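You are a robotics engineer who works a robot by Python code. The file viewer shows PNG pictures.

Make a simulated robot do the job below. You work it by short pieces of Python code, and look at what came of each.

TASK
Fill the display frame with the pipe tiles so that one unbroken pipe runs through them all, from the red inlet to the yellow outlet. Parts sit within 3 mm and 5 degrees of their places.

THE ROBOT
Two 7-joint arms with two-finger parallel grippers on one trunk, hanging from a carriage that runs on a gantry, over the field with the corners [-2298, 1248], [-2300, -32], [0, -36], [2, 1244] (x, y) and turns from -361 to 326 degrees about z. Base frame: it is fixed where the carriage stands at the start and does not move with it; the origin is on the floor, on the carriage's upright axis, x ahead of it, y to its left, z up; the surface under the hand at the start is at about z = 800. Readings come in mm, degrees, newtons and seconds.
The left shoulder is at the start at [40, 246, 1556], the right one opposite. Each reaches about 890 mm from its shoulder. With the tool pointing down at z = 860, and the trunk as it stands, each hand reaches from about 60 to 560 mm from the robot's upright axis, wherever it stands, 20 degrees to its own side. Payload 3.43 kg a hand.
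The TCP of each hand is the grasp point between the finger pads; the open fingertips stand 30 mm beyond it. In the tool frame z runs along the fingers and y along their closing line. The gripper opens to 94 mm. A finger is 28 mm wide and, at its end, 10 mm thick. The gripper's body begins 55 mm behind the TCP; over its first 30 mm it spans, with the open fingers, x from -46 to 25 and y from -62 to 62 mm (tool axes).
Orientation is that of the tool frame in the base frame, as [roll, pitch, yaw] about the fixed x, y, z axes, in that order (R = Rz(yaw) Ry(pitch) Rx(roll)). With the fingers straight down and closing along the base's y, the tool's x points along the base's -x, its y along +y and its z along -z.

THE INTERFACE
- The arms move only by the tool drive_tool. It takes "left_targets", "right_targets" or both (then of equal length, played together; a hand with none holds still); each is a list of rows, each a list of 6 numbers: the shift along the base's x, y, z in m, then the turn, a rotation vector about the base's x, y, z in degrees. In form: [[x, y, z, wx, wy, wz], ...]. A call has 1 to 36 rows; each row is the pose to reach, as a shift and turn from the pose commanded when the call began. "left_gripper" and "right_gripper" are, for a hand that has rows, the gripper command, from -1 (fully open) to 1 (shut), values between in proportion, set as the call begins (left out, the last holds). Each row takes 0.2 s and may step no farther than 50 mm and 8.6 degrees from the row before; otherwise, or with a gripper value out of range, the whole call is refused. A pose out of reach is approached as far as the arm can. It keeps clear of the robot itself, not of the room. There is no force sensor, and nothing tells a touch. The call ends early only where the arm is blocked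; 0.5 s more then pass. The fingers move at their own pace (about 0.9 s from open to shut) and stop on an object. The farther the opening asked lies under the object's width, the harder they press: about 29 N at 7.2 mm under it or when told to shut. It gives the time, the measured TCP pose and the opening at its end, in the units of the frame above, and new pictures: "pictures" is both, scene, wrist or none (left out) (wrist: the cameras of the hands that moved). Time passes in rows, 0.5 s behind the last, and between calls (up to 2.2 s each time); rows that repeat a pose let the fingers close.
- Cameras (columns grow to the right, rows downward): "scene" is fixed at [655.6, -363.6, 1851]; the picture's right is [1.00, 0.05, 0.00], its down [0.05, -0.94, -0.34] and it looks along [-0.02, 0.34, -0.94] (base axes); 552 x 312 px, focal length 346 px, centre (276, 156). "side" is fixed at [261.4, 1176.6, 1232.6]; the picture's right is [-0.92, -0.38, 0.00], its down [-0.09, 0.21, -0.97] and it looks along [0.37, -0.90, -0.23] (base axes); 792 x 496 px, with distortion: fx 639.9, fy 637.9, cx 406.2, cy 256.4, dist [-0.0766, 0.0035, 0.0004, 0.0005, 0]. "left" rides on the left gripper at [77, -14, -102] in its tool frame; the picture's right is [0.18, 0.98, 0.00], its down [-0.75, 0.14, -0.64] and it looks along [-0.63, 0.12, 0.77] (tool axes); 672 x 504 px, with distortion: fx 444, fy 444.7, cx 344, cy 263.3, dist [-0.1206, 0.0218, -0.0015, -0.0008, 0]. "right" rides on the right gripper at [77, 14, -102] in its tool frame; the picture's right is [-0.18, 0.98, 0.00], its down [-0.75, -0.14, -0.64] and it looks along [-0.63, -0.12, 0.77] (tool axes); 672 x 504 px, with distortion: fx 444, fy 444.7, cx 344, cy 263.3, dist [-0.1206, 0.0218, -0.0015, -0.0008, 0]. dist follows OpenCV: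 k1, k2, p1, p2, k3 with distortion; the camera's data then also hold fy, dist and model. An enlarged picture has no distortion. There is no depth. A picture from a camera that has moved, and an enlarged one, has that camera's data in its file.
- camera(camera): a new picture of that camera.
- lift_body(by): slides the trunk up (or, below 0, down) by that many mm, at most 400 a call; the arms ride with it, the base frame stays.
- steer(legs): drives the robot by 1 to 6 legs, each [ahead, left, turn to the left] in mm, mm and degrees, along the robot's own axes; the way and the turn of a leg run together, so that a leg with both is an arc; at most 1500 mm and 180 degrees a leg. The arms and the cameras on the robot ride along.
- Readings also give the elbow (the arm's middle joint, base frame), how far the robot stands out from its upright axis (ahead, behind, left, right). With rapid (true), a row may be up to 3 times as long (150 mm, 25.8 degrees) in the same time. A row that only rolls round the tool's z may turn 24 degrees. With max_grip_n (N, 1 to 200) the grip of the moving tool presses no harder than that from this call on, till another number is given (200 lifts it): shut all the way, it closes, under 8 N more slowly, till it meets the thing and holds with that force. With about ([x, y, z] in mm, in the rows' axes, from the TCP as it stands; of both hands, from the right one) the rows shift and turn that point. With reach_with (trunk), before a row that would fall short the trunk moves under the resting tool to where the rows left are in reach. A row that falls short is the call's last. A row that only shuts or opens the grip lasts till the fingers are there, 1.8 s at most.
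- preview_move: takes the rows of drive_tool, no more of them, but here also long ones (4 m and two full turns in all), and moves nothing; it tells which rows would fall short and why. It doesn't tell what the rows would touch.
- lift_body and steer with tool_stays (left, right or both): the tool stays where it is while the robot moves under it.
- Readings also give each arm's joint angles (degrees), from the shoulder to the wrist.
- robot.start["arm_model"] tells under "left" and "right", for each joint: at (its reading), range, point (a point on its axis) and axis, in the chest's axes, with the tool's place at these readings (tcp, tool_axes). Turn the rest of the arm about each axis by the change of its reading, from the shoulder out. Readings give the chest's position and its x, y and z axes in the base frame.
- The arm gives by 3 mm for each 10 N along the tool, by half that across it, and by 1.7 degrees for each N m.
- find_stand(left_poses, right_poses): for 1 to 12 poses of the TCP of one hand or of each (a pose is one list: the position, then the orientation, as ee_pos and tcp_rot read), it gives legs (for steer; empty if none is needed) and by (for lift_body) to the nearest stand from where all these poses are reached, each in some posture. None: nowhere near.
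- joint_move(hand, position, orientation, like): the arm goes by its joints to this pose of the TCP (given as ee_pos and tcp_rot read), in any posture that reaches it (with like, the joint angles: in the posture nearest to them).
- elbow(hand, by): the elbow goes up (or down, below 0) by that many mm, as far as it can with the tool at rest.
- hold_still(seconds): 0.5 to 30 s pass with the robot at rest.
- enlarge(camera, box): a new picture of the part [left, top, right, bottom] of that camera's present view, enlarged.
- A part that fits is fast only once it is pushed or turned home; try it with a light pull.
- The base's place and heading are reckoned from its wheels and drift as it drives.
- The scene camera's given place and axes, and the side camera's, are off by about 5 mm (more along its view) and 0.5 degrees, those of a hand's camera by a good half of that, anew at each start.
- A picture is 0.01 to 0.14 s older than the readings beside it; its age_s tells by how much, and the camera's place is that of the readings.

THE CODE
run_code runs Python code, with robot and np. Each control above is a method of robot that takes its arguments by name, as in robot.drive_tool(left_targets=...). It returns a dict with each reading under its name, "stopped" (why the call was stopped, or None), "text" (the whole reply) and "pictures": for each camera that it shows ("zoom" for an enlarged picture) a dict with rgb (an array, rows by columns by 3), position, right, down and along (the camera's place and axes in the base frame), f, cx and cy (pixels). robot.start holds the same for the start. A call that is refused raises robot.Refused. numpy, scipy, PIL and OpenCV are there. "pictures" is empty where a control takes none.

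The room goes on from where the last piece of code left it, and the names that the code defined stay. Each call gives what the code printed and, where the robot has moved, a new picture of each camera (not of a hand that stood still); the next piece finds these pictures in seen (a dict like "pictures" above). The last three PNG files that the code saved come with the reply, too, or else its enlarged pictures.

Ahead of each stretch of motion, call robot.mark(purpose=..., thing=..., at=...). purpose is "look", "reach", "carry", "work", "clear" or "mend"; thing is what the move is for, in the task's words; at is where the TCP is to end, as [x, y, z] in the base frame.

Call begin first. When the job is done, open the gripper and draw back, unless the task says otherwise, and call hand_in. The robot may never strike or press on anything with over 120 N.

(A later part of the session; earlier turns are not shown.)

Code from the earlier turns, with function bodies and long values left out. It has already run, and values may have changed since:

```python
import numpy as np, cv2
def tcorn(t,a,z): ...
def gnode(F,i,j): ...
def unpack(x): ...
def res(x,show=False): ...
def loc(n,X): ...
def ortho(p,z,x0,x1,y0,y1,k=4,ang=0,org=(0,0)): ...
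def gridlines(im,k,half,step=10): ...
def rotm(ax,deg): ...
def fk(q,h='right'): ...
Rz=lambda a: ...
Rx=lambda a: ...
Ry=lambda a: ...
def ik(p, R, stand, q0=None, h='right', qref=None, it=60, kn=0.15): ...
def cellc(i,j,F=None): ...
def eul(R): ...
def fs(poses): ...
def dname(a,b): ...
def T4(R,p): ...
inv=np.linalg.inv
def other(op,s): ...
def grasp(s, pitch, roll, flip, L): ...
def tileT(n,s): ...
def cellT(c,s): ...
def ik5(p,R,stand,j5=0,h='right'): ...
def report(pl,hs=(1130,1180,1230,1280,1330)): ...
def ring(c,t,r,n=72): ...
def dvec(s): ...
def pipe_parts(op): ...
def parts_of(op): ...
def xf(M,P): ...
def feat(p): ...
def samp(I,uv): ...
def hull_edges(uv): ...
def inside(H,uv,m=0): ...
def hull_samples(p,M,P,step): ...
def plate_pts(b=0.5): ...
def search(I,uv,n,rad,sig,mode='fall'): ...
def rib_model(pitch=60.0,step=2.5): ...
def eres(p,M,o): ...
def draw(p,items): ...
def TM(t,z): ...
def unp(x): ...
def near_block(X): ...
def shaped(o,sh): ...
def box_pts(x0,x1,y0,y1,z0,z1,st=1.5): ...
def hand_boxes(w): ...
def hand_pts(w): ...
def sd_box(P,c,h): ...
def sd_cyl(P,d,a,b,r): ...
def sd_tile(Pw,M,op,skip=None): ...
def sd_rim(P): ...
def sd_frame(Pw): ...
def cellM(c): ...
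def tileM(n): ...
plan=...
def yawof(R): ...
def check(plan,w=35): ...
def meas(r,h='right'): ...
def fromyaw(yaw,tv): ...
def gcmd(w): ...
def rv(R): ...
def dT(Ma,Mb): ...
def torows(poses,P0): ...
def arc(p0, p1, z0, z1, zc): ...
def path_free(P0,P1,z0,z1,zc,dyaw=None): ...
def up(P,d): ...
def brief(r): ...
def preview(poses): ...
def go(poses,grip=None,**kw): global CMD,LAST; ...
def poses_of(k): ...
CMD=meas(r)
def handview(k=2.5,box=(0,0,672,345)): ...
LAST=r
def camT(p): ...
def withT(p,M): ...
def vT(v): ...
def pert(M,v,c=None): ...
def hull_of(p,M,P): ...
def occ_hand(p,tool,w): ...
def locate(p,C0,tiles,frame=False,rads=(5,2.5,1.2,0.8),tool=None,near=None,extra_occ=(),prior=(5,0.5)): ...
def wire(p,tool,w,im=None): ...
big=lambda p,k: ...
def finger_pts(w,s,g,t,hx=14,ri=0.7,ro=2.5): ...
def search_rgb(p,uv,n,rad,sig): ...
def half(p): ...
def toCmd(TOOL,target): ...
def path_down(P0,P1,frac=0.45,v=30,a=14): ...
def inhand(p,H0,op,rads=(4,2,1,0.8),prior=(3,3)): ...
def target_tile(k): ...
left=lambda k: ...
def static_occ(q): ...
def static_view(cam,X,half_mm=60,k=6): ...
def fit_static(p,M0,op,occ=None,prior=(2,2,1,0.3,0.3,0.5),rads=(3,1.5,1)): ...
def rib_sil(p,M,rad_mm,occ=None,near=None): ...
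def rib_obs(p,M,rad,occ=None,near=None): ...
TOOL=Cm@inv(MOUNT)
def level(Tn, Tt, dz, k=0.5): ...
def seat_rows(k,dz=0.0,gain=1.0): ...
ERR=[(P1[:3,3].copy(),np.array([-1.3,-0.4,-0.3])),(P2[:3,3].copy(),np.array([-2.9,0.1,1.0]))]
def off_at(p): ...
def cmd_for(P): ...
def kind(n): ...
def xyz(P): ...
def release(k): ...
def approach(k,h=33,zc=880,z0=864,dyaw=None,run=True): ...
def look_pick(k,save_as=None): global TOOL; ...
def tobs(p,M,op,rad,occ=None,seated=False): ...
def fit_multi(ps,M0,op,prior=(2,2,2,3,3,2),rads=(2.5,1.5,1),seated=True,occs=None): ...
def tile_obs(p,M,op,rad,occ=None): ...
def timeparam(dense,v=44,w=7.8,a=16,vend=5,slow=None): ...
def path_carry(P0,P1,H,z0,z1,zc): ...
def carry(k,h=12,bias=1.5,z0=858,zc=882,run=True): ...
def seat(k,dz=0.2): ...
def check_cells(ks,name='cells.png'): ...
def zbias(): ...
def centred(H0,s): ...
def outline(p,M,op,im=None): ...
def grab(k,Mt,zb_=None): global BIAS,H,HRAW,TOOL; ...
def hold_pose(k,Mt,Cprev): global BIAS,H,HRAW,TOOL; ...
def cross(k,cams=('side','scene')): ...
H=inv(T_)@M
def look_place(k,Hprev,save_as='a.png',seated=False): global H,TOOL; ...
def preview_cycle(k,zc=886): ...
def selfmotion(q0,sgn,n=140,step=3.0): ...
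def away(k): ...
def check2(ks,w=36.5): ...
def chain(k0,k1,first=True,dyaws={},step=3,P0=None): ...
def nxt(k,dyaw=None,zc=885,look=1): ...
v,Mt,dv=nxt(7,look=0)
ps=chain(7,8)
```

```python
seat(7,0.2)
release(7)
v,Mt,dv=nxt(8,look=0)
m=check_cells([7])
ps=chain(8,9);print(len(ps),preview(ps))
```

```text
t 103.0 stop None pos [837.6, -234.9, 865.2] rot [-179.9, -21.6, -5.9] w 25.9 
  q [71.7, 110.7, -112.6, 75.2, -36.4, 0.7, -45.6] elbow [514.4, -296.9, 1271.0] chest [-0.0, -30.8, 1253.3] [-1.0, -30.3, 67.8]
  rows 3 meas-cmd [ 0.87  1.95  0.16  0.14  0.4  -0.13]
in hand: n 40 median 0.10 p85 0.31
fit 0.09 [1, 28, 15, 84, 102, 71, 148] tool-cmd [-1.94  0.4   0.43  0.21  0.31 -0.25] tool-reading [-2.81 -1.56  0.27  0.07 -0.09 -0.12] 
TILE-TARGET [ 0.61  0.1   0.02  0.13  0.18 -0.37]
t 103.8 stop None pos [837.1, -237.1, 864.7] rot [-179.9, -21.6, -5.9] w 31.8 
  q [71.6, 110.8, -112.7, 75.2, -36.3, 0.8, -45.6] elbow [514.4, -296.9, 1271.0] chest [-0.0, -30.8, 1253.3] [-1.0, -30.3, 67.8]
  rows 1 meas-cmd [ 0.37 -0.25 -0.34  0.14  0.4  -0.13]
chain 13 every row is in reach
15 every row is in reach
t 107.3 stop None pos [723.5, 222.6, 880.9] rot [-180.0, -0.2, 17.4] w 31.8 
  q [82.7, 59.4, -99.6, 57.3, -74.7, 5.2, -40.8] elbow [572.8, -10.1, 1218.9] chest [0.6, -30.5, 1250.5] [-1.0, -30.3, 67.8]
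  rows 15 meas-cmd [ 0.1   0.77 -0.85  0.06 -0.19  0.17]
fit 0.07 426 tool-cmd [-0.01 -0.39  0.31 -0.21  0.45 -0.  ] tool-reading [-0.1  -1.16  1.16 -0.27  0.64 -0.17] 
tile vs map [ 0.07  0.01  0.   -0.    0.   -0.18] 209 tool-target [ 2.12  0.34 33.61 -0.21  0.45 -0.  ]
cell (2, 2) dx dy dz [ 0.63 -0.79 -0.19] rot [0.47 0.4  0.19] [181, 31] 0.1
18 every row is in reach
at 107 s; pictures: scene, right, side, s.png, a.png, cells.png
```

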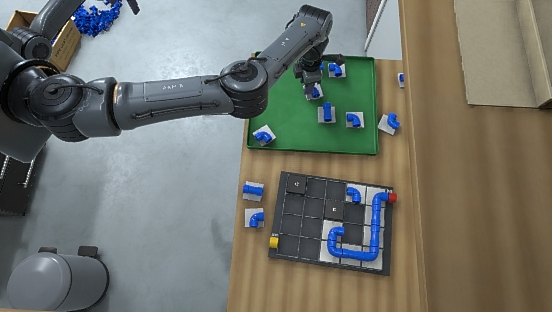

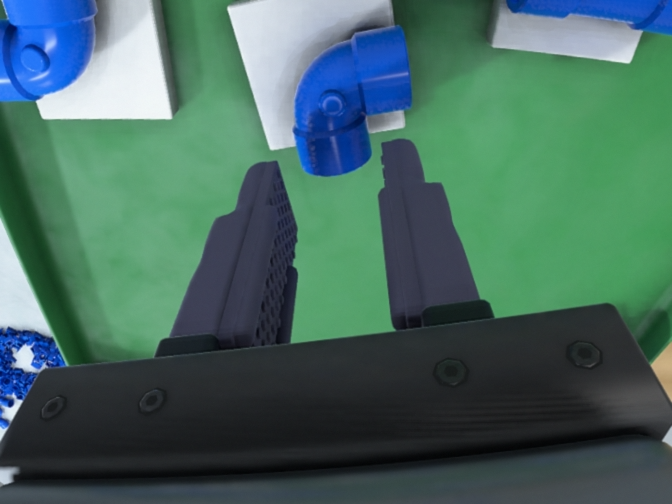

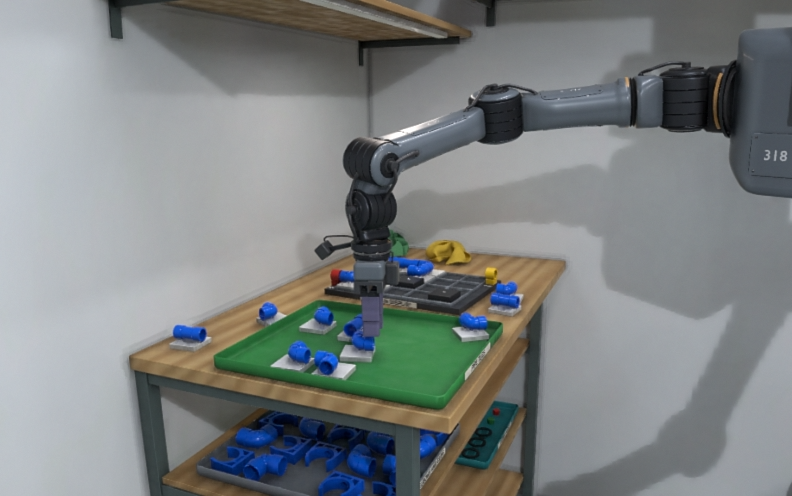

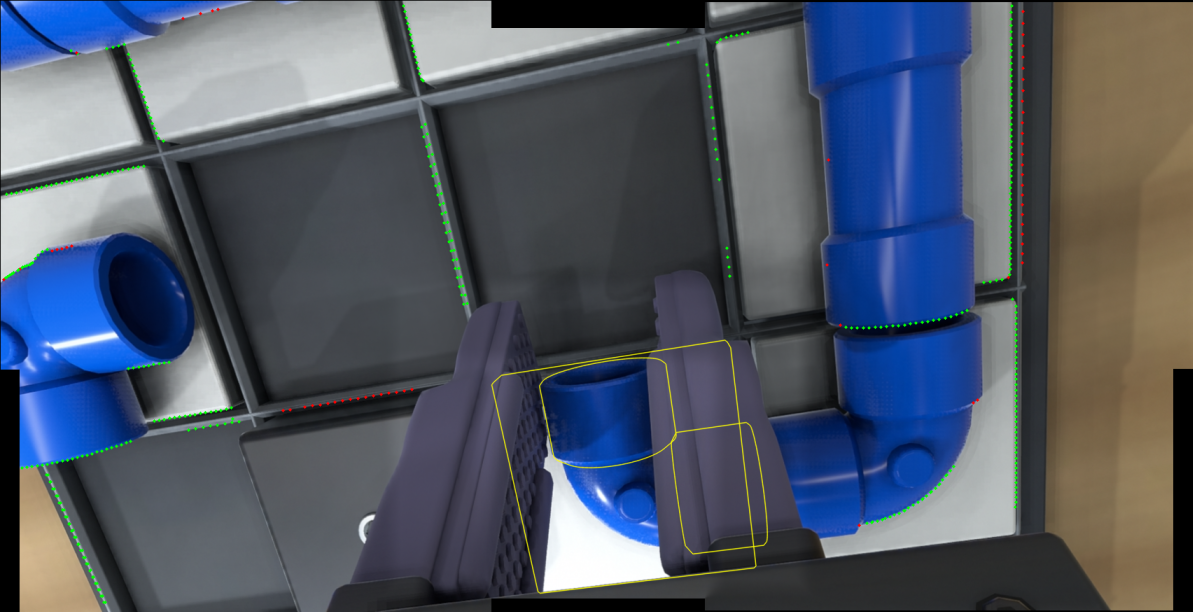

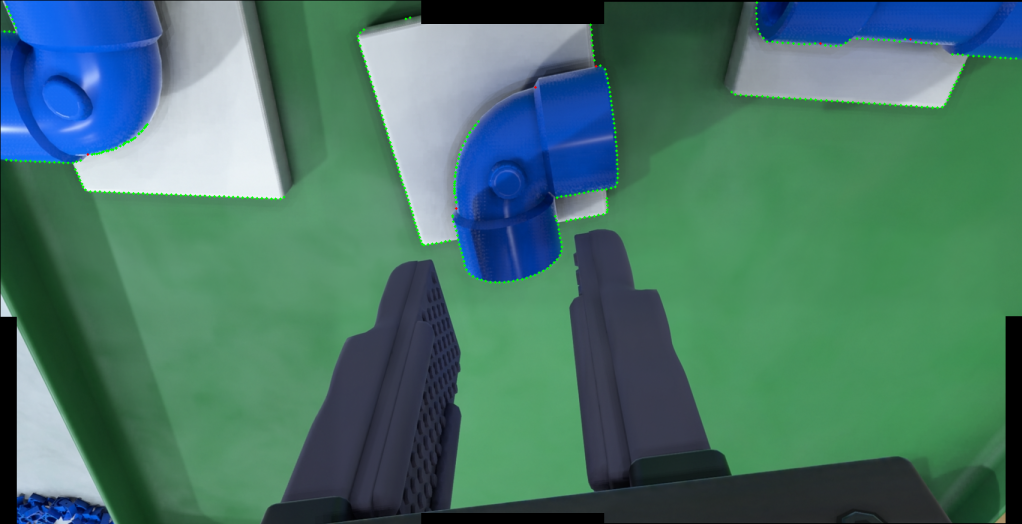

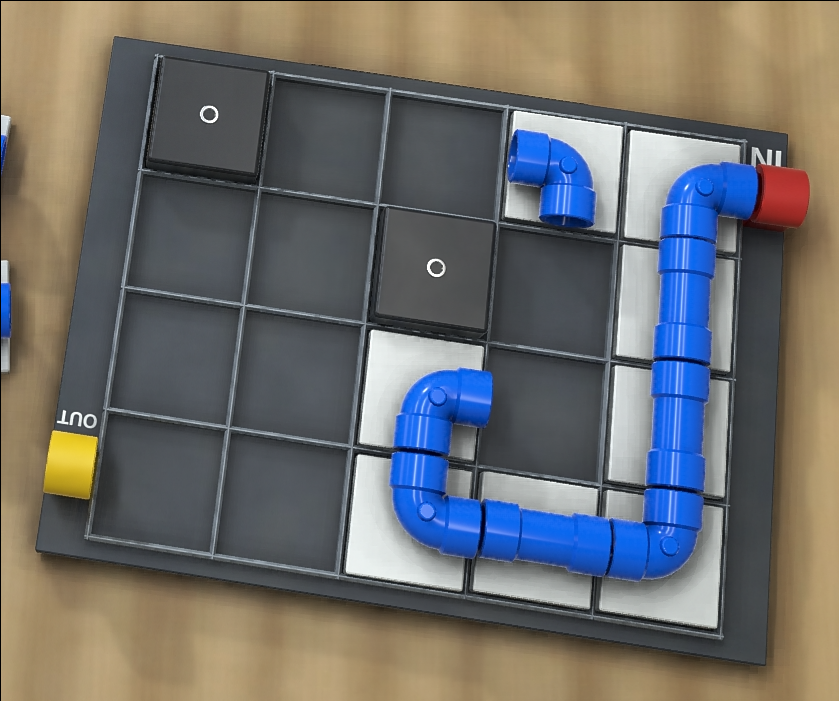

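```python
def seat(k,dz=0.2,adj=(-0.4,0)):
    rows=seat_rows(k,dz)
    for P in rows: P[:2,3]+=adj
    go(rows);v=look_place(k,H,'s.png',True);d=v['d']
    assert abs(d[2])<2 and np.abs(d[:2]).max()<1.8 and np.abs(d[3:5]).max()<3 and v['res']<0.45,'not seated?'
grab(8,Mt)
v=carry(8,bias=1.5,zc=886);cross(8)
```

```text
t 108.3 stop None pos [719.1, 221.3, 847.5] rot [-180.0, -0.4, 17.0] w 31.8 
  q [79.1, 58.4, -101.2, 56.6, -69.3, 6.0, -39.4] elbow [572.7, -5.9, 1208.8] chest [-0.1, -31.4, 1253.4] [-1.0, -30.3, 67.8]
  rows 3 meas-cmd [-2.22 -0.29 -1.31 -0.09  0.07 -0.05]
fit 0.06 256 tool-cmd [-1.98 -1.57  0.19 -0.06  0.44 -0.16] tool-reading [ 0.24 -1.28  1.5   0.03  0.37 -0.11] 
tile vs map [ 0.17  0.04 -0.   -0.    0.   -0.16] 129 tool-target [-1.93 -1.08  0.55  0.14 -0.01 -0.34]
t 108.8 stop None pos [719.0, 221.5, 847.5] rot [-180.0, -0.5, 17.0] w 25.7 
  q [79.1, 58.5, -101.2, 56.7, -69.3, 6.0, -39.4] elbow [572.7, -5.9, 1208.8] chest [-0.1, -31.2, 1253.4] [-1.0, -30.3, 67.8]
  rows 1 meas-cmd [-2.32 -0.09 -1.31 -0.06 -0.03 -0.05]
hand moved [-0.08  0.16 -0.09 -0.02  0.01  0.  ] 145
tile moved [ 0.21 -0.19 -0.   -0.    0.    0.16] vs centred [ 0.09  0.2  -0.   -0.    0.    0.32] 132 res 0.07
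21 every row is in reach
t 113.6 stop None pos [877.6, -207.1, 871.0] rot [-179.8, -0.1, -95.9] w 25.7 
  q [64.8, 77.9, -125.1, 20.7, -52.0, 50.6, 36.8] elbow [572.9, -137.5, 1197.0] chest [-0.4, -30.7, 1252.5] [-1.0, -30.3, 67.8]
  rows 21 meas-cmd [-1.35  0.66 -1.58 -0.07 -0.07  0.  ]
in hand: n 88 median 0.11 p85 0.20
fit 0.1 [43, 62, 42, 2, 19, 154, 124] tool-cmd [-2.55 -0.66 -1.01  0.26 -0.12 -0.19] tool-reading [-1.2  -1.32  0.57  0.33 -0.06 -0.19] 
TILE-TARGET [ 1.79 -0.38 10.62  0.26 -0.12 -0.19]
side says [-0.1  -0.04  0.32  0.01  0.03  0.01] 42
scene says [ 0.08  0.26 -0.    0.   -0.    0.04] 102
at 114 s; pictures: scene, right, side, g.png, a.png, x.png
```

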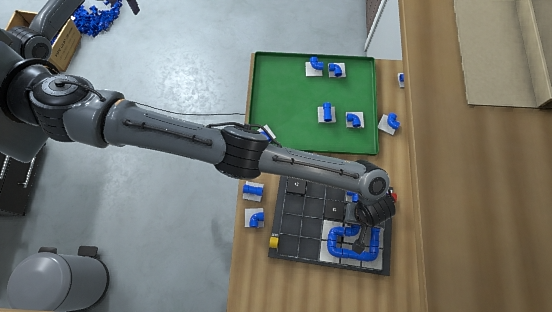

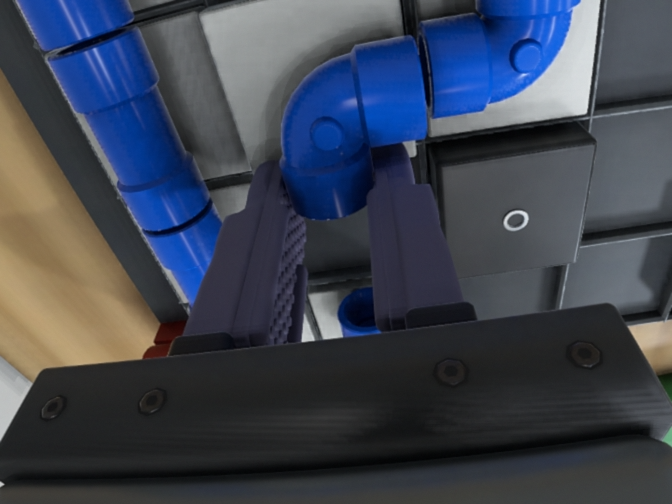

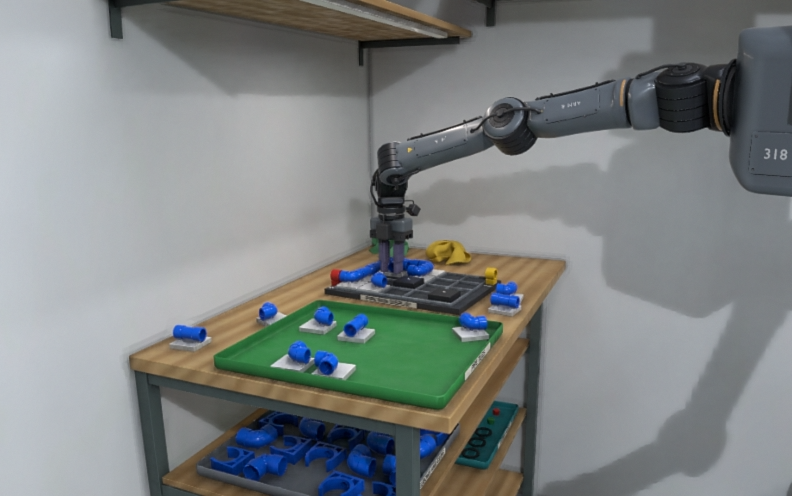

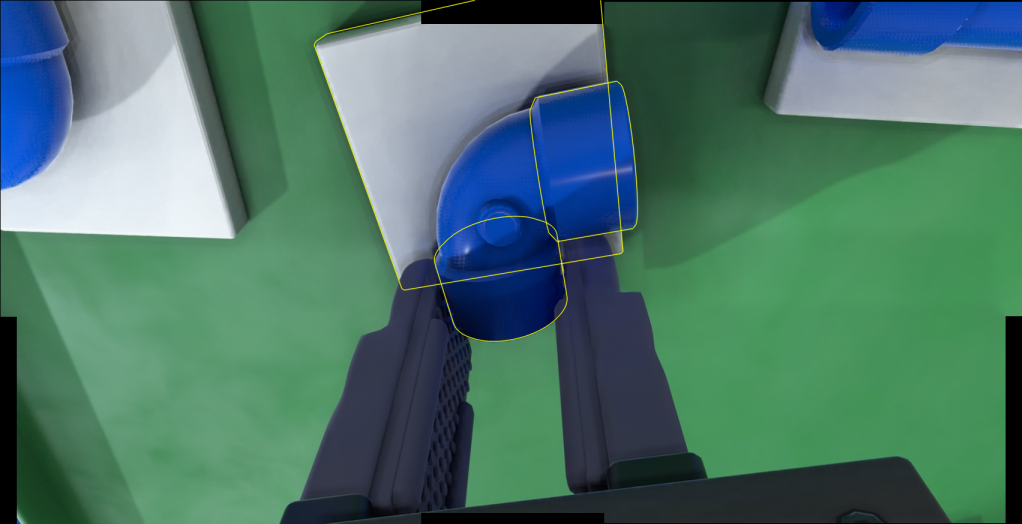

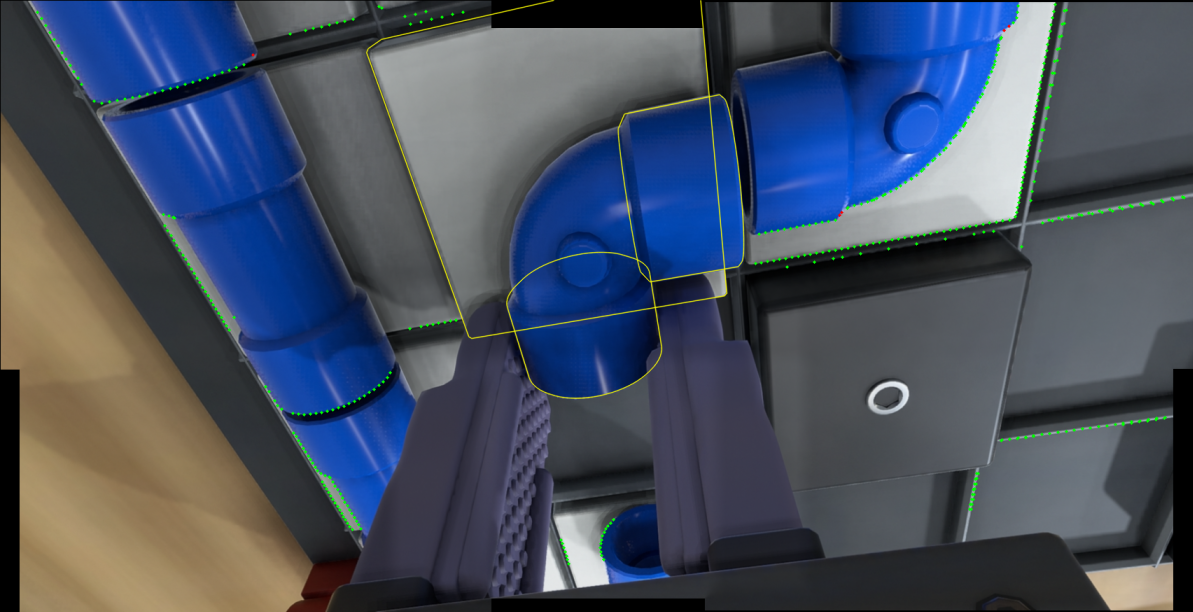

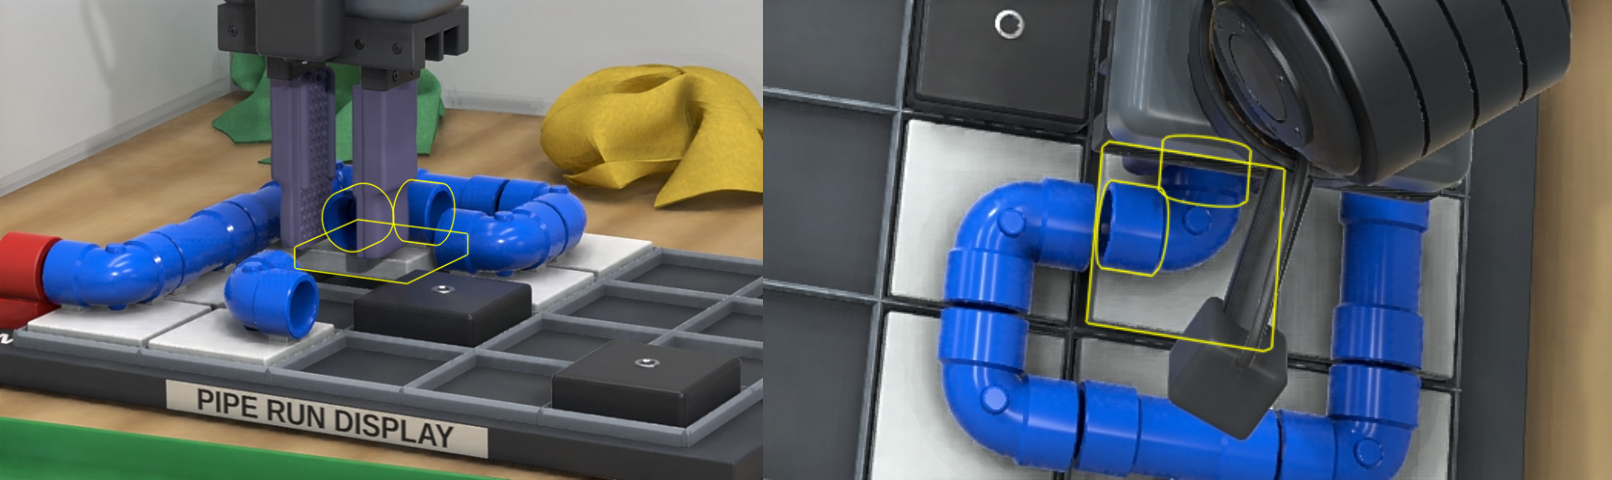

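```python
seat(8,0.2,adj=(0,-0.2))
release(8)
v,Mt,dv=nxt(9,look=0)
m=check_cells([8])
```

```text
t 114.5 stop None pos [876.2, -206.8, 860.5] rot [-179.7, -0.1, -95.9] w 25.7 
  q [62.8, 78.2, -123.3, 22.2, -50.1, 49.6, 38.6] elbow [573.8, -140.7, 1195.4] chest [-0.6, -30.6, 1252.5] [-1.0, -30.3, 67.8]
  rows 3 meas-cmd [-0.9   0.69 -1.59  0.05 -0.23 -0.18]
in hand: n 81 median 0.12 p85 0.18
fit 0.08 [33, 68, 38, 8, 14, 157, 83] tool-cmd [-2.56 -0.24 -0.62  0.29 -0.05 -0.29] tool-reading [-1.66 -0.93  0.97  0.24  0.18 -0.1 ] 
TILE-TARGET [-0.1   0.24  0.57  0.16  0.01 -0.1 ]
t 115.3 stop None pos [876.2, -207.0, 860.5] rot [-179.7, -0.1, -95.9] w 31.9 
  q [62.8, 78.3, -123.2, 22.2, -50.1, 49.5, 38.6] elbow [573.8, -140.7, 1195.4] chest [-0.5, -30.6, 1252.5] [-1.0, -30.3, 67.8]
  rows 1 meas-cmd [-0.9   0.49 -1.59  0.05 -0.23 -0.18]
chain 10 every row is in reach
13 every row is in reach
t 118.5 stop None pos [795.8, 158.7, 879.2] rot [180.0, 0.1, -86.5] w 31.9 
  q [80.7, 59.1, -101.1, 38.9, -74.0, 11.7, 46.1] elbow [571.0, -12.4, 1217.7] chest [1.2, -32.2, 1254.0] [-1.0, -30.3, 67.8]
  rows 13 meas-cmd [-1.15  0.49 -2.23  0.1   0.01 -0.09]
fit 0.06 467 tool-cmd [-1.97 -1.62 -0.1   0.44  0.02 -0.31] tool-reading [-0.82 -2.12  2.13  0.34  0.01 -0.22] 
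tile vs map [-0.02  0.   -0.    0.    0.   -0.05] 222 tool-target [ 0.1  -0.85 32.88  0.44  0.02 -0.31]
cell (3, 2) dx dy dz [-0.67  0.34  0.34] rot [-0.51  0.22 -0.11] [186, 49] 0.15
at 118 s; pictures: scene, right, side, s.png, a.png, cells.png
```

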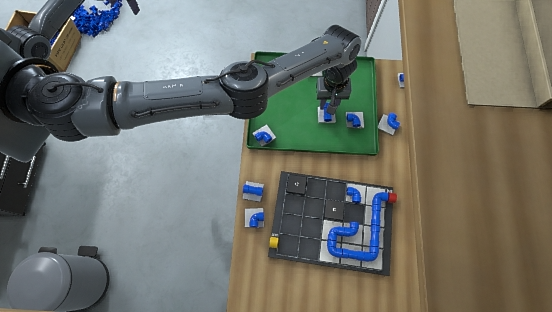

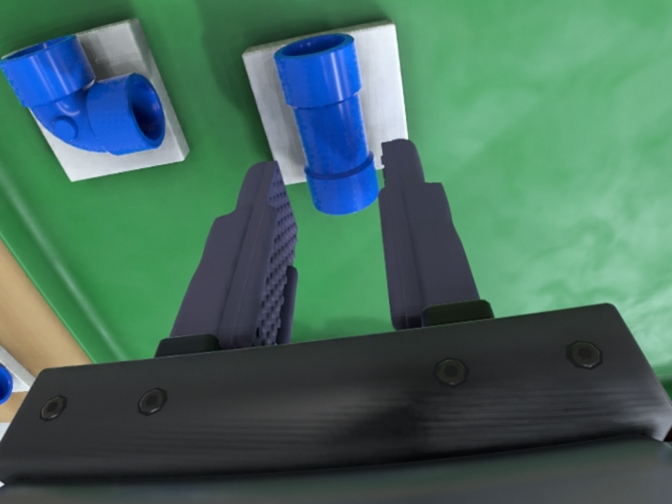

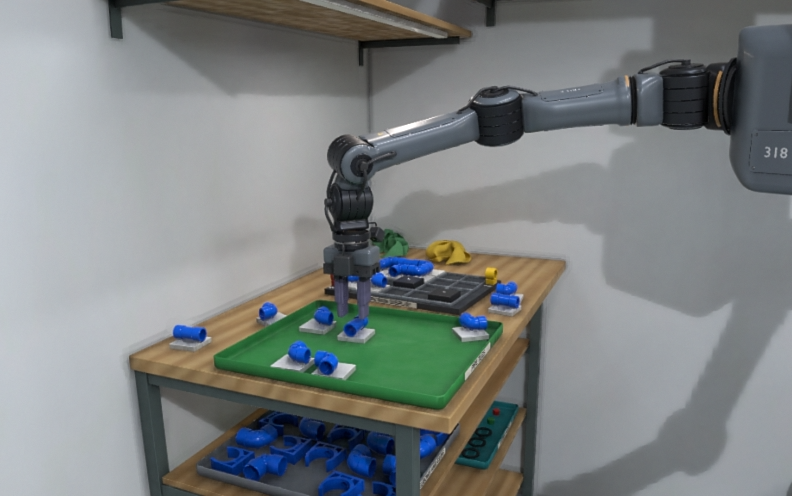

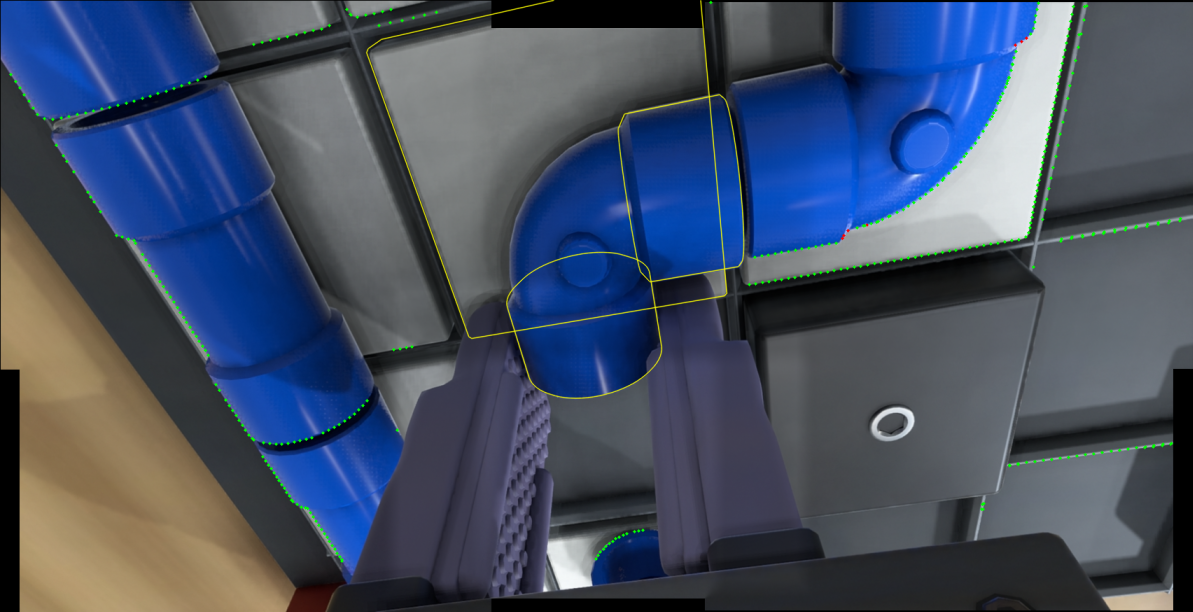

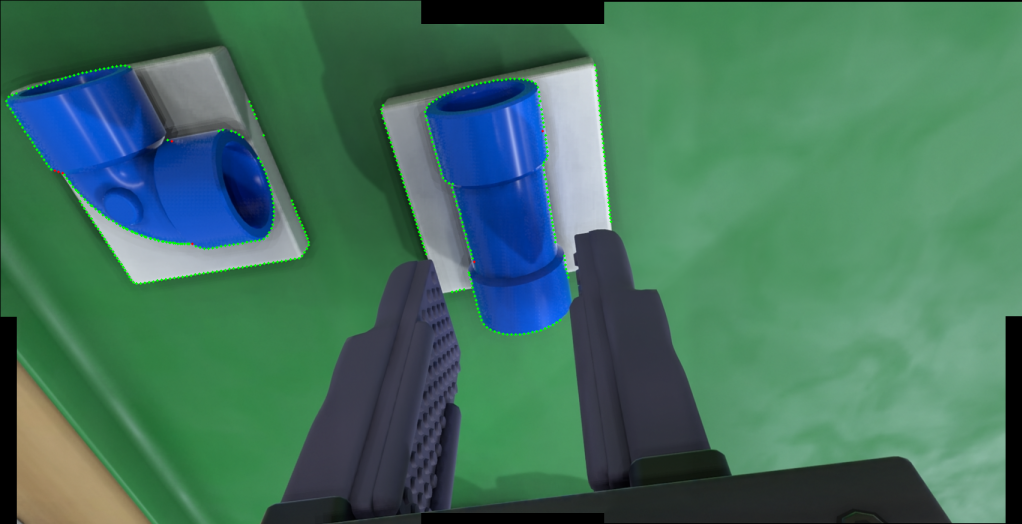

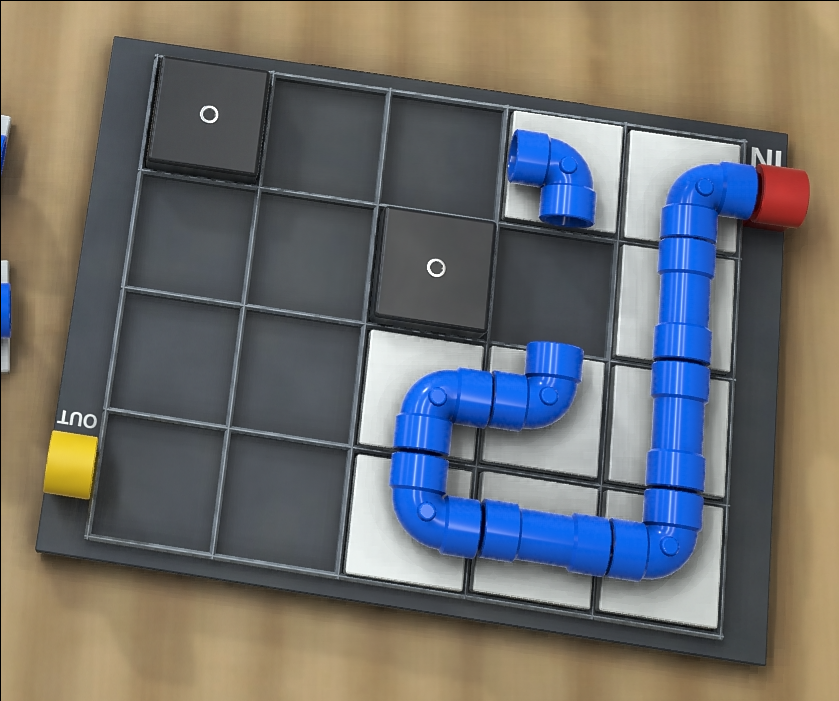

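```python
def grab(k,Mt,blend=0.4):
    global TOOL
    n,s=plan[k][:2];P1=Mt@inv(tileM(n))@poses_of(k)[0];G=toCmd(TOOL,up(P1,zbias()))
    G[:2,3]+=blend*(dT(CMD,TOOL)[:2]-off_at(P1[:3,3])[:2])
    go(path_down(CMD,G,v=22,a=12))
    v,Mt2,dv=look_pick(k);ERR.append((CMD[:3,3].copy(),dT(CMD,TOOL)[:3]))
    d=dT(P1,TOOL);assert np.abs(d[:3]).max()<2.6 and np.abs(dv[[0,1,5]]).max()<1.5,d
    go([CMD],1.0);assert 22<LAST['right_width']<28
    hold_pose(k,Mt,v['map'])
grab(9,Mt)
v=carry(9,h=30,bias=0,zc=886);cross(9)
```

```text
t 119.4 stop None pos [797.7, 159.1, 846.9] rot [180.0, -0.4, -86.0] w 31.9 
  q [78.7, 55.6, -107.5, 34.9, -69.0, 17.4, 47.3] elbow [567.8, 6.0, 1199.1] chest [-0.3, -30.6, 1252.1] [-1.0, -30.3, 67.8]
  rows 3 meas-cmd [ 0.82  0.38 -2.07  0.03 -0.01  0.14]
fit 0.08 279 tool-cmd [-1.12 -1.02 -0.56  0.49  0.11 -0.06] tool-reading [-1.93 -1.4   1.51  0.46  0.12 -0.21] 
tile vs map [ 0.06  0.   -0.    0.    0.   -0.28] 136 tool-target [ 0.89  0.27 -0.04  0.06  0.09  0.2 ]
t 120.2 stop None pos [797.8, 159.0, 847.0] rot [180.0, -0.4, -86.0] w 25.6 
  q [78.7, 55.6, -107.4, 34.8, -69.0, 17.4, 47.2] elbow [567.8, 6.0, 1199.1] chest [-0.2, -30.7, 1252.1] [-1.0, -30.3, 67.8]
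  rows 1 meas-cmd [ 0.92  0.28 -1.97  0.03 -0.01  0.14]
hand moved [-0.02  0.05  0.09  0.02 -0.02 -0.  ] 158
tile moved [ 0.87  0.09 -0.    0.   -0.    0.02] vs centred [-0.04  0.03 -0.    0.   -0.   -0.23] 142 res 0.10
13 every row is in reach
t 123.2 stop None pos [881.1, -165.5, 890.2] rot [180.0, 0.0, -95.3] w 25.6 
  q [73.3, 74.6, -128.9, 18.6, -59.7, 48.6, 32.7] elbow [577.0, -112.7, 1202.0] chest [-0.0, -30.8, 1252.3] [-1.0, -30.3, 67.8]
  rows 13 meas-cmd [-0.37  1.82 -0.22 -0.09 -0.06  0.06]
in hand: n 129 median 0.12 p85 0.21
fit 0.08 [40, 112, 79, 30, 21, 68, 188] tool-cmd [-2.24 -0.45  0.24 -0.03 -0.18 -0.36] tool-reading [-1.86 -2.27  0.46  0.06 -0.12 -0.42] 
TILE-TARGET [ 0.71 -0.04 30.27 -0.03 -0.18 -0.36]
side says [ 0.25 -0.05 -0.26  0.1   0.04  0.04] 102
scene says [0.24 0.08 0.   0.   0.   0.35] 88
at 123 s; pictures: scene, right, side, g.png, a.png, x.png
```

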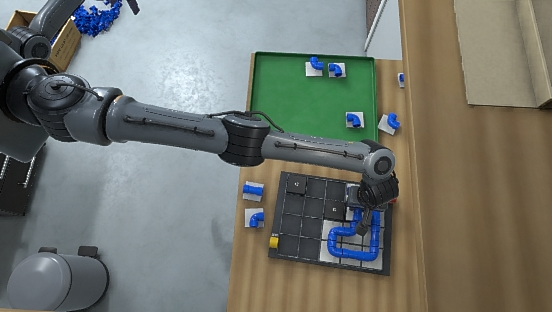

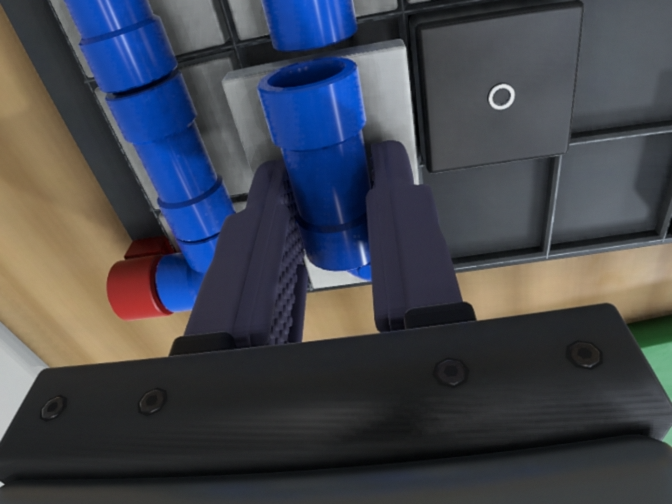

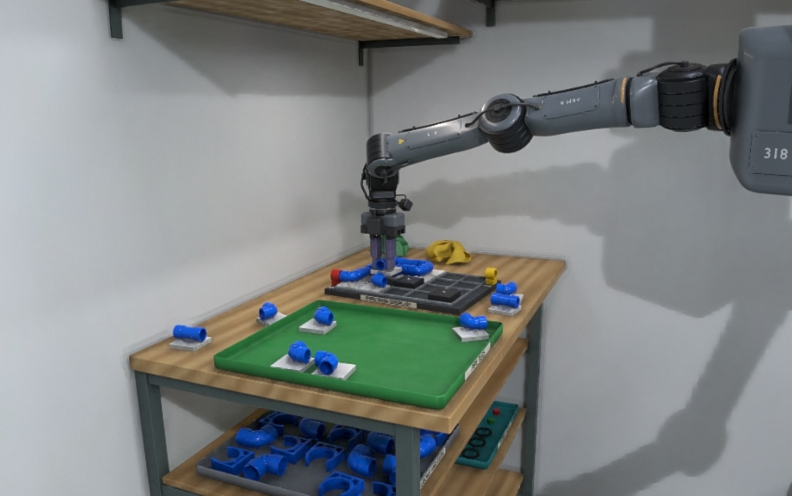

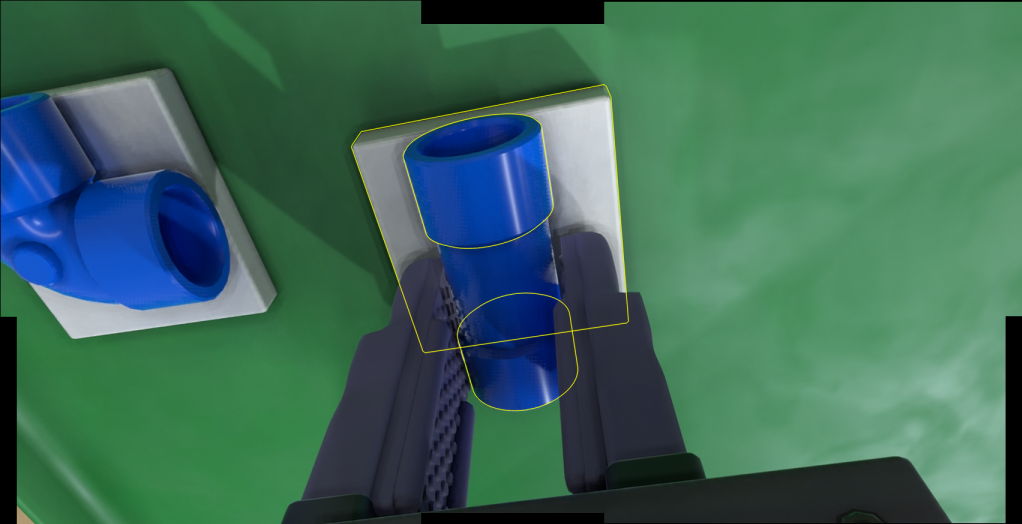

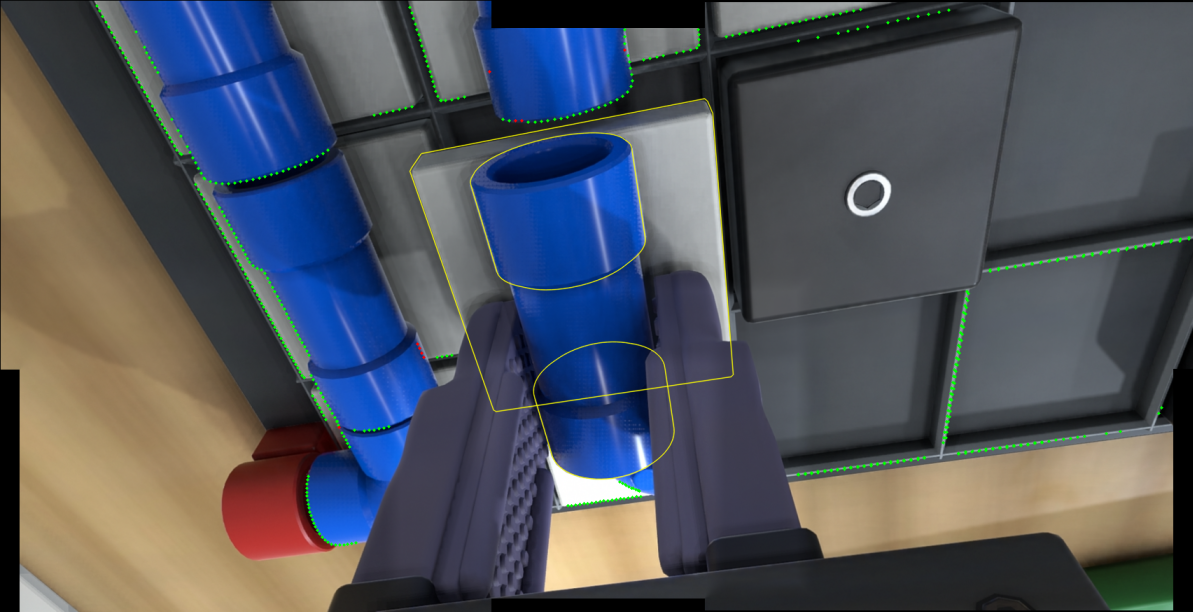

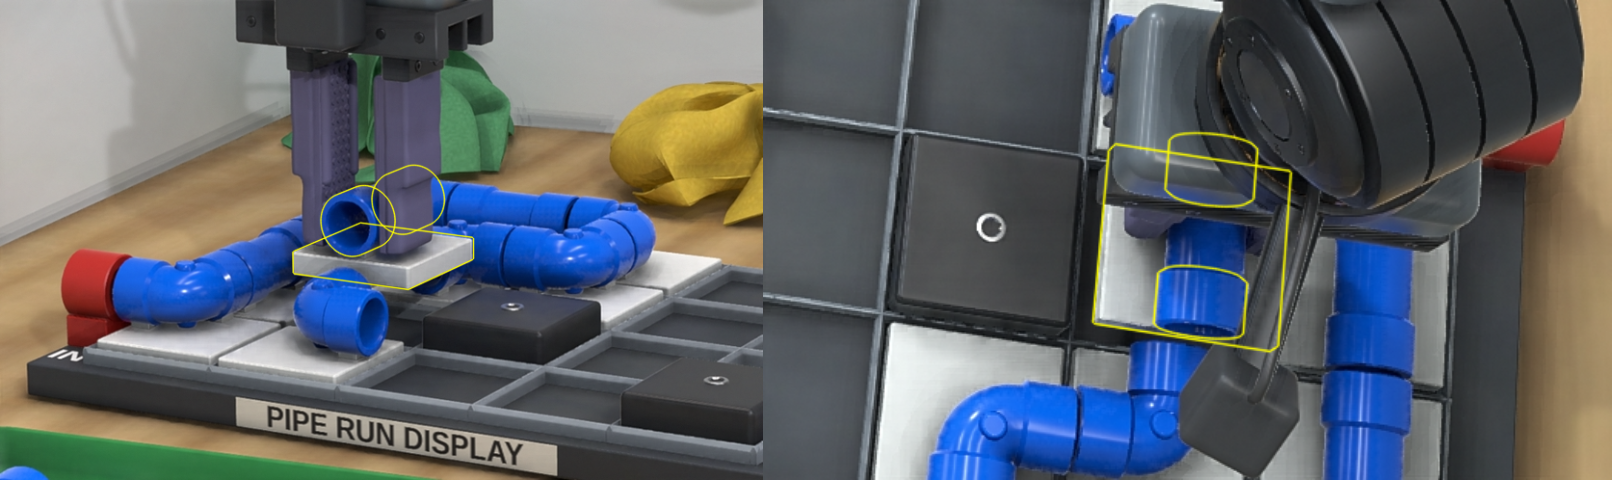

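```python
def seat_long(k,dz=0.2,adj=(0,0)):
    Tn=TOOL@H;Tt=target_tile(k);h=Tn[2,3]-Tt[2,3];rows=[]
    for z in (h-5,h-14,8,3,dz):
        P=toCmd(TOOL,level(Tn,Tt,z)@inv(H));P[:2,3]+=adj;rows.append(P)
    assert 'every row is in reach' in preview(rows)
    go(rows);v=look_place(k,H,'s.png',True);d=v['d']
    assert abs(d[2])<2 and np.abs(d[:2]).max()<1.8 and np.abs(d[3:5]).max()<3 and v['res']<0.45,'not seated?'
seat_long(9,adj=(-0.25,0.15))
```

```text
t 124.6 stop None pos [879.3, -165.4, 860.4] rot [-179.9, 0.2, -94.9] w 25.6 
  q [66.6, 74.5, -125.9, 20.8, -52.3, 49.1, 38.9] elbow [574.2, -112.5, 1191.0] chest [0.1, -30.6, 1252.3] [-1.0, -30.3, 67.8]
  rows 5 meas-cmd [-1.18  1.73  0.06  0.09 -0.27  0.1 ]
in hand: n 55 median 0.13 p85 0.30
fit 0.07 [14, 45, 60, 24, 38, 63, 111] tool-cmd [-2.64 -0.51  0.71 -0.06 -0.17 -0.22] tool-reading [-1.46 -2.24  0.65 -0.15  0.1  -0.31] 
TILE-TARGET [-0.63  0.07  0.68 -0.04 -0.07  0.15]
at 125 s; pictures: scene, right, side, s.png
```

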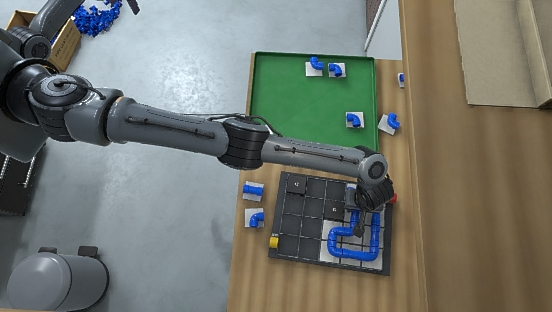

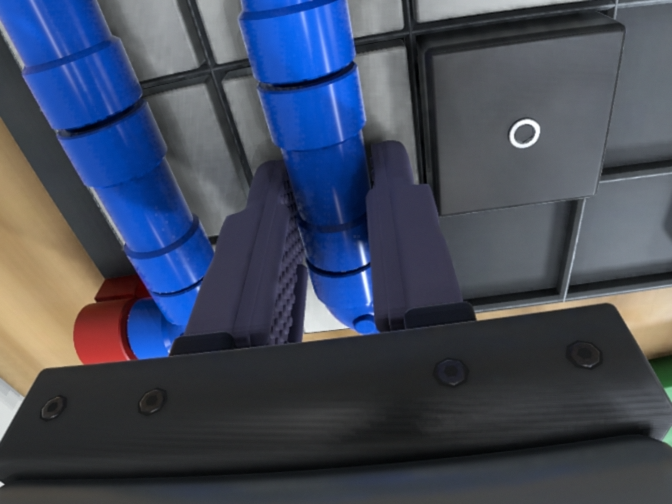

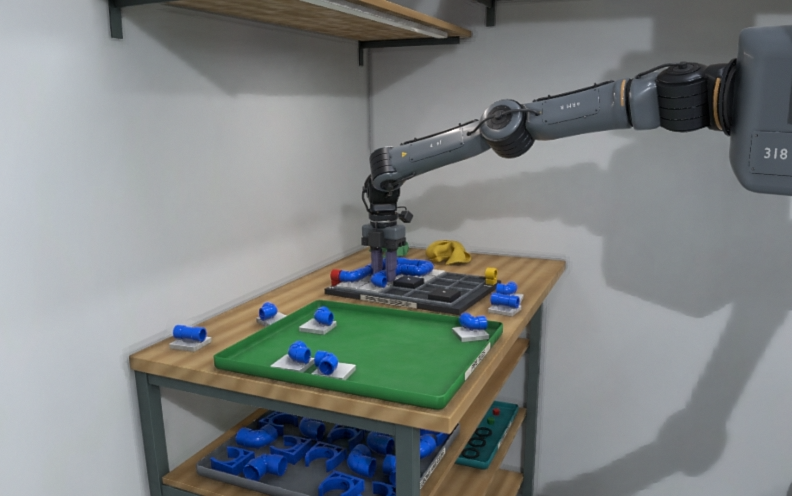

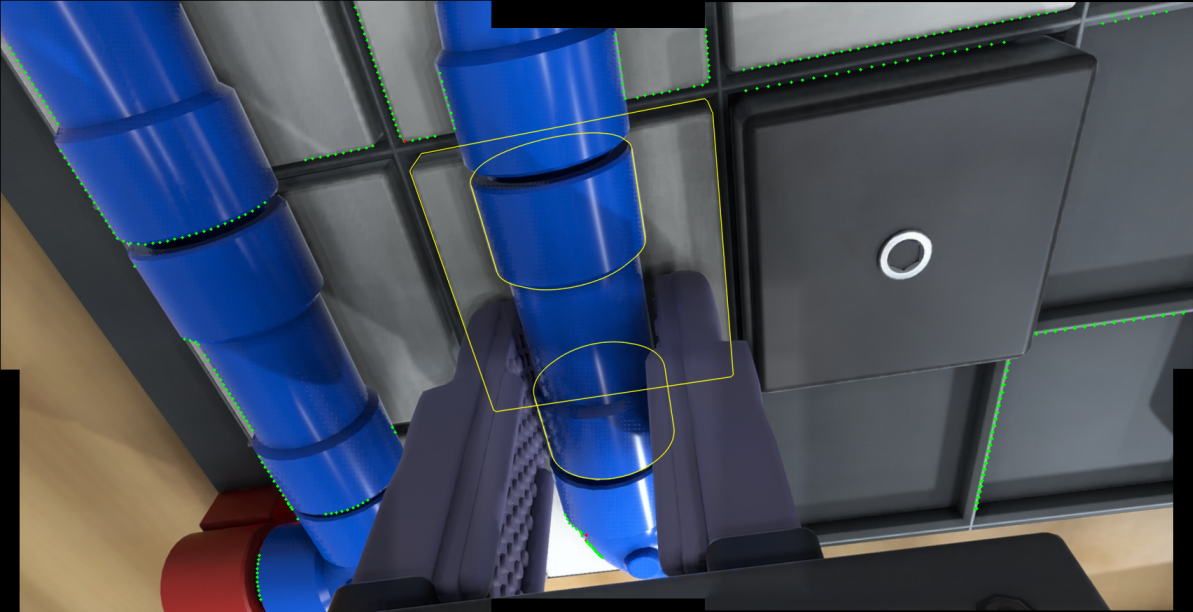

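```python
B=(0,230,68)
plan[10]=(16,'W',(2,0),'W',22,-42,0,0,4.5,B,1100)
plan[11]=(15,'E',(1,0),'S',37,36,0,1,4,B,1100)
plan[12]=(12,'S',(1,1),'W',30,0,0,1,11,B,1100)
plan[13]=(18,'S',(0,1),'S',30,0,0,1,11,B,1100)
plan[14]=(3,'E',(0,2),'E',30,0,0,1,11,B,1100)
plan[15]=(13,'S',(1,2),'S',33,26,0,1,3.5,B,1100)
plan[16]=(4,'S',(1,3),'W',30,0,0,1,11,B,1100)
plan[17]=(17,'E',(0,3),'E',12.5,0,0,0,11,B,1100)
check2(range(10,18),34.5)
def shifted(ps,dy,dz):
    out=[]
    for P in ps: Q=P.copy();Q[1,3]-=dy;Q[2,3]-=dz;out.append(Q)
    return out
dy,dz=260,-150
P0=up(CMD,50);P0[1,3]+=dy
for k0,k1 in((10,12),):
    ps=[up(CMD,50)]+shifted([P0]+chain(k0,k1,first=False,step=4,P0=P0),dy,dz);print(len(ps),preview(ps[:36]))
ps=[up(CMD,50)]+shifted([P0]+chain(13,15,first=False,step=4,P0=P0),dy,dz);print(len(ps),preview(ps[:36]))
ps=[up(CMD,50)]+shifted([P0]+chain(15,17,first=False,step=4,P0=P0),dy,dz);print(len(ps),preview(ps[:36]))
```

```text
10 16 (2, 0) ok plate 2.5 sock 21.7 nb 89.0 rim 30.7 | cell nb 39.9 frame 5.1 yaw -175 174 [-1.   0.1  0. ]
11 15 (1, 0) ok plate 3.2 sock 2.2 nb 43.0 rim 35.3 | cell nb 2.2 frame 5.2 yaw 155 84 [-1.   0.1  0. ]
12 12 (1, 1) ok plate 3.6 sock 2.7 nb 99.0 rim 35.1 | cell nb 4.6 frame 5.2 yaw 92 -6 [-0.1 -1.   0. ]
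13 18 (0, 1) ok plate 3.6 sock 2.7 nb 63.9 rim 210.3 | cell nb 4.6 frame 6.9 yaw 94 84 [-1.   0.1  0. ]
14 3 (0, 2) ok plate 3.6 sock 2.7 nb 6.5 rim 19.0 | cell nb 4.6 frame 6.9 yaw -176 174 [-0.1 -1.   0. ]
15 13 (1, 2) ok plate 5.4 sock 2.4 nb 99.0 rim 2.1 | cell nb 2.4 frame 8.7 yaw 127 84 [ 1.  -0.1  0. ]
16 4 (1, 3) ok plate 3.6 sock 2.7 nb 99.0 rim 64.1 | cell nb 4.6 frame 6.9 yaw 94 -6 [-0.1 -1.   0. ]
17 17 (0, 3) ok plate 3.6 sock 11.7 nb 99.0 rim 104.0 | cell nb 6.0 frame 7.0 yaw -8 -6 [0. 0. 0.]
30 right hand would fall short: row 2, 3, 4, 17, 18, 19, 20, 21, 22, 23, 24, 25, 26, 27, 28, 29, 30 (row 2: joint 3 at its end (1 is at the shoulder); short by 74.0 mm and 0.0 degrees; another posture of the arm reaches the last pose; with reach_with the robot looks for a place from which the rows are in reach)
29 right hand would fall short: row 2, 3, 4, 5, 6, 7, 8, 9, 10, 11, 12, 13, 14, 15, 16, 17, 18, 19, 20, 21, 22, 23, 24, 25, 26, 27, 28, 29 (row 2: joint 3 at its end (1 is at the shoulder); short by 74.0 mm and 0.0 degrees; another posture of the arm reaches the last pose; with reach_with the robot looks for a place from which the rows are in reach)
28 right hand would fall short: row 2, 3, 4, 5, 6, 7, 8, 9, 10, 11, 12, 13, 14, 15, 16, 17, 18, 19, 20, 21, 22, 23, 24, 25, 26, 27, 28 (row 2: joint 3 at its end (1 is at the shoulder); short by 74.0 mm and 0.0 degrees; another posture of the arm reaches the last pose; with reach_with the robot looks for a place from which the rows are in reach)
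at 125 s; pictures: scene, side
```

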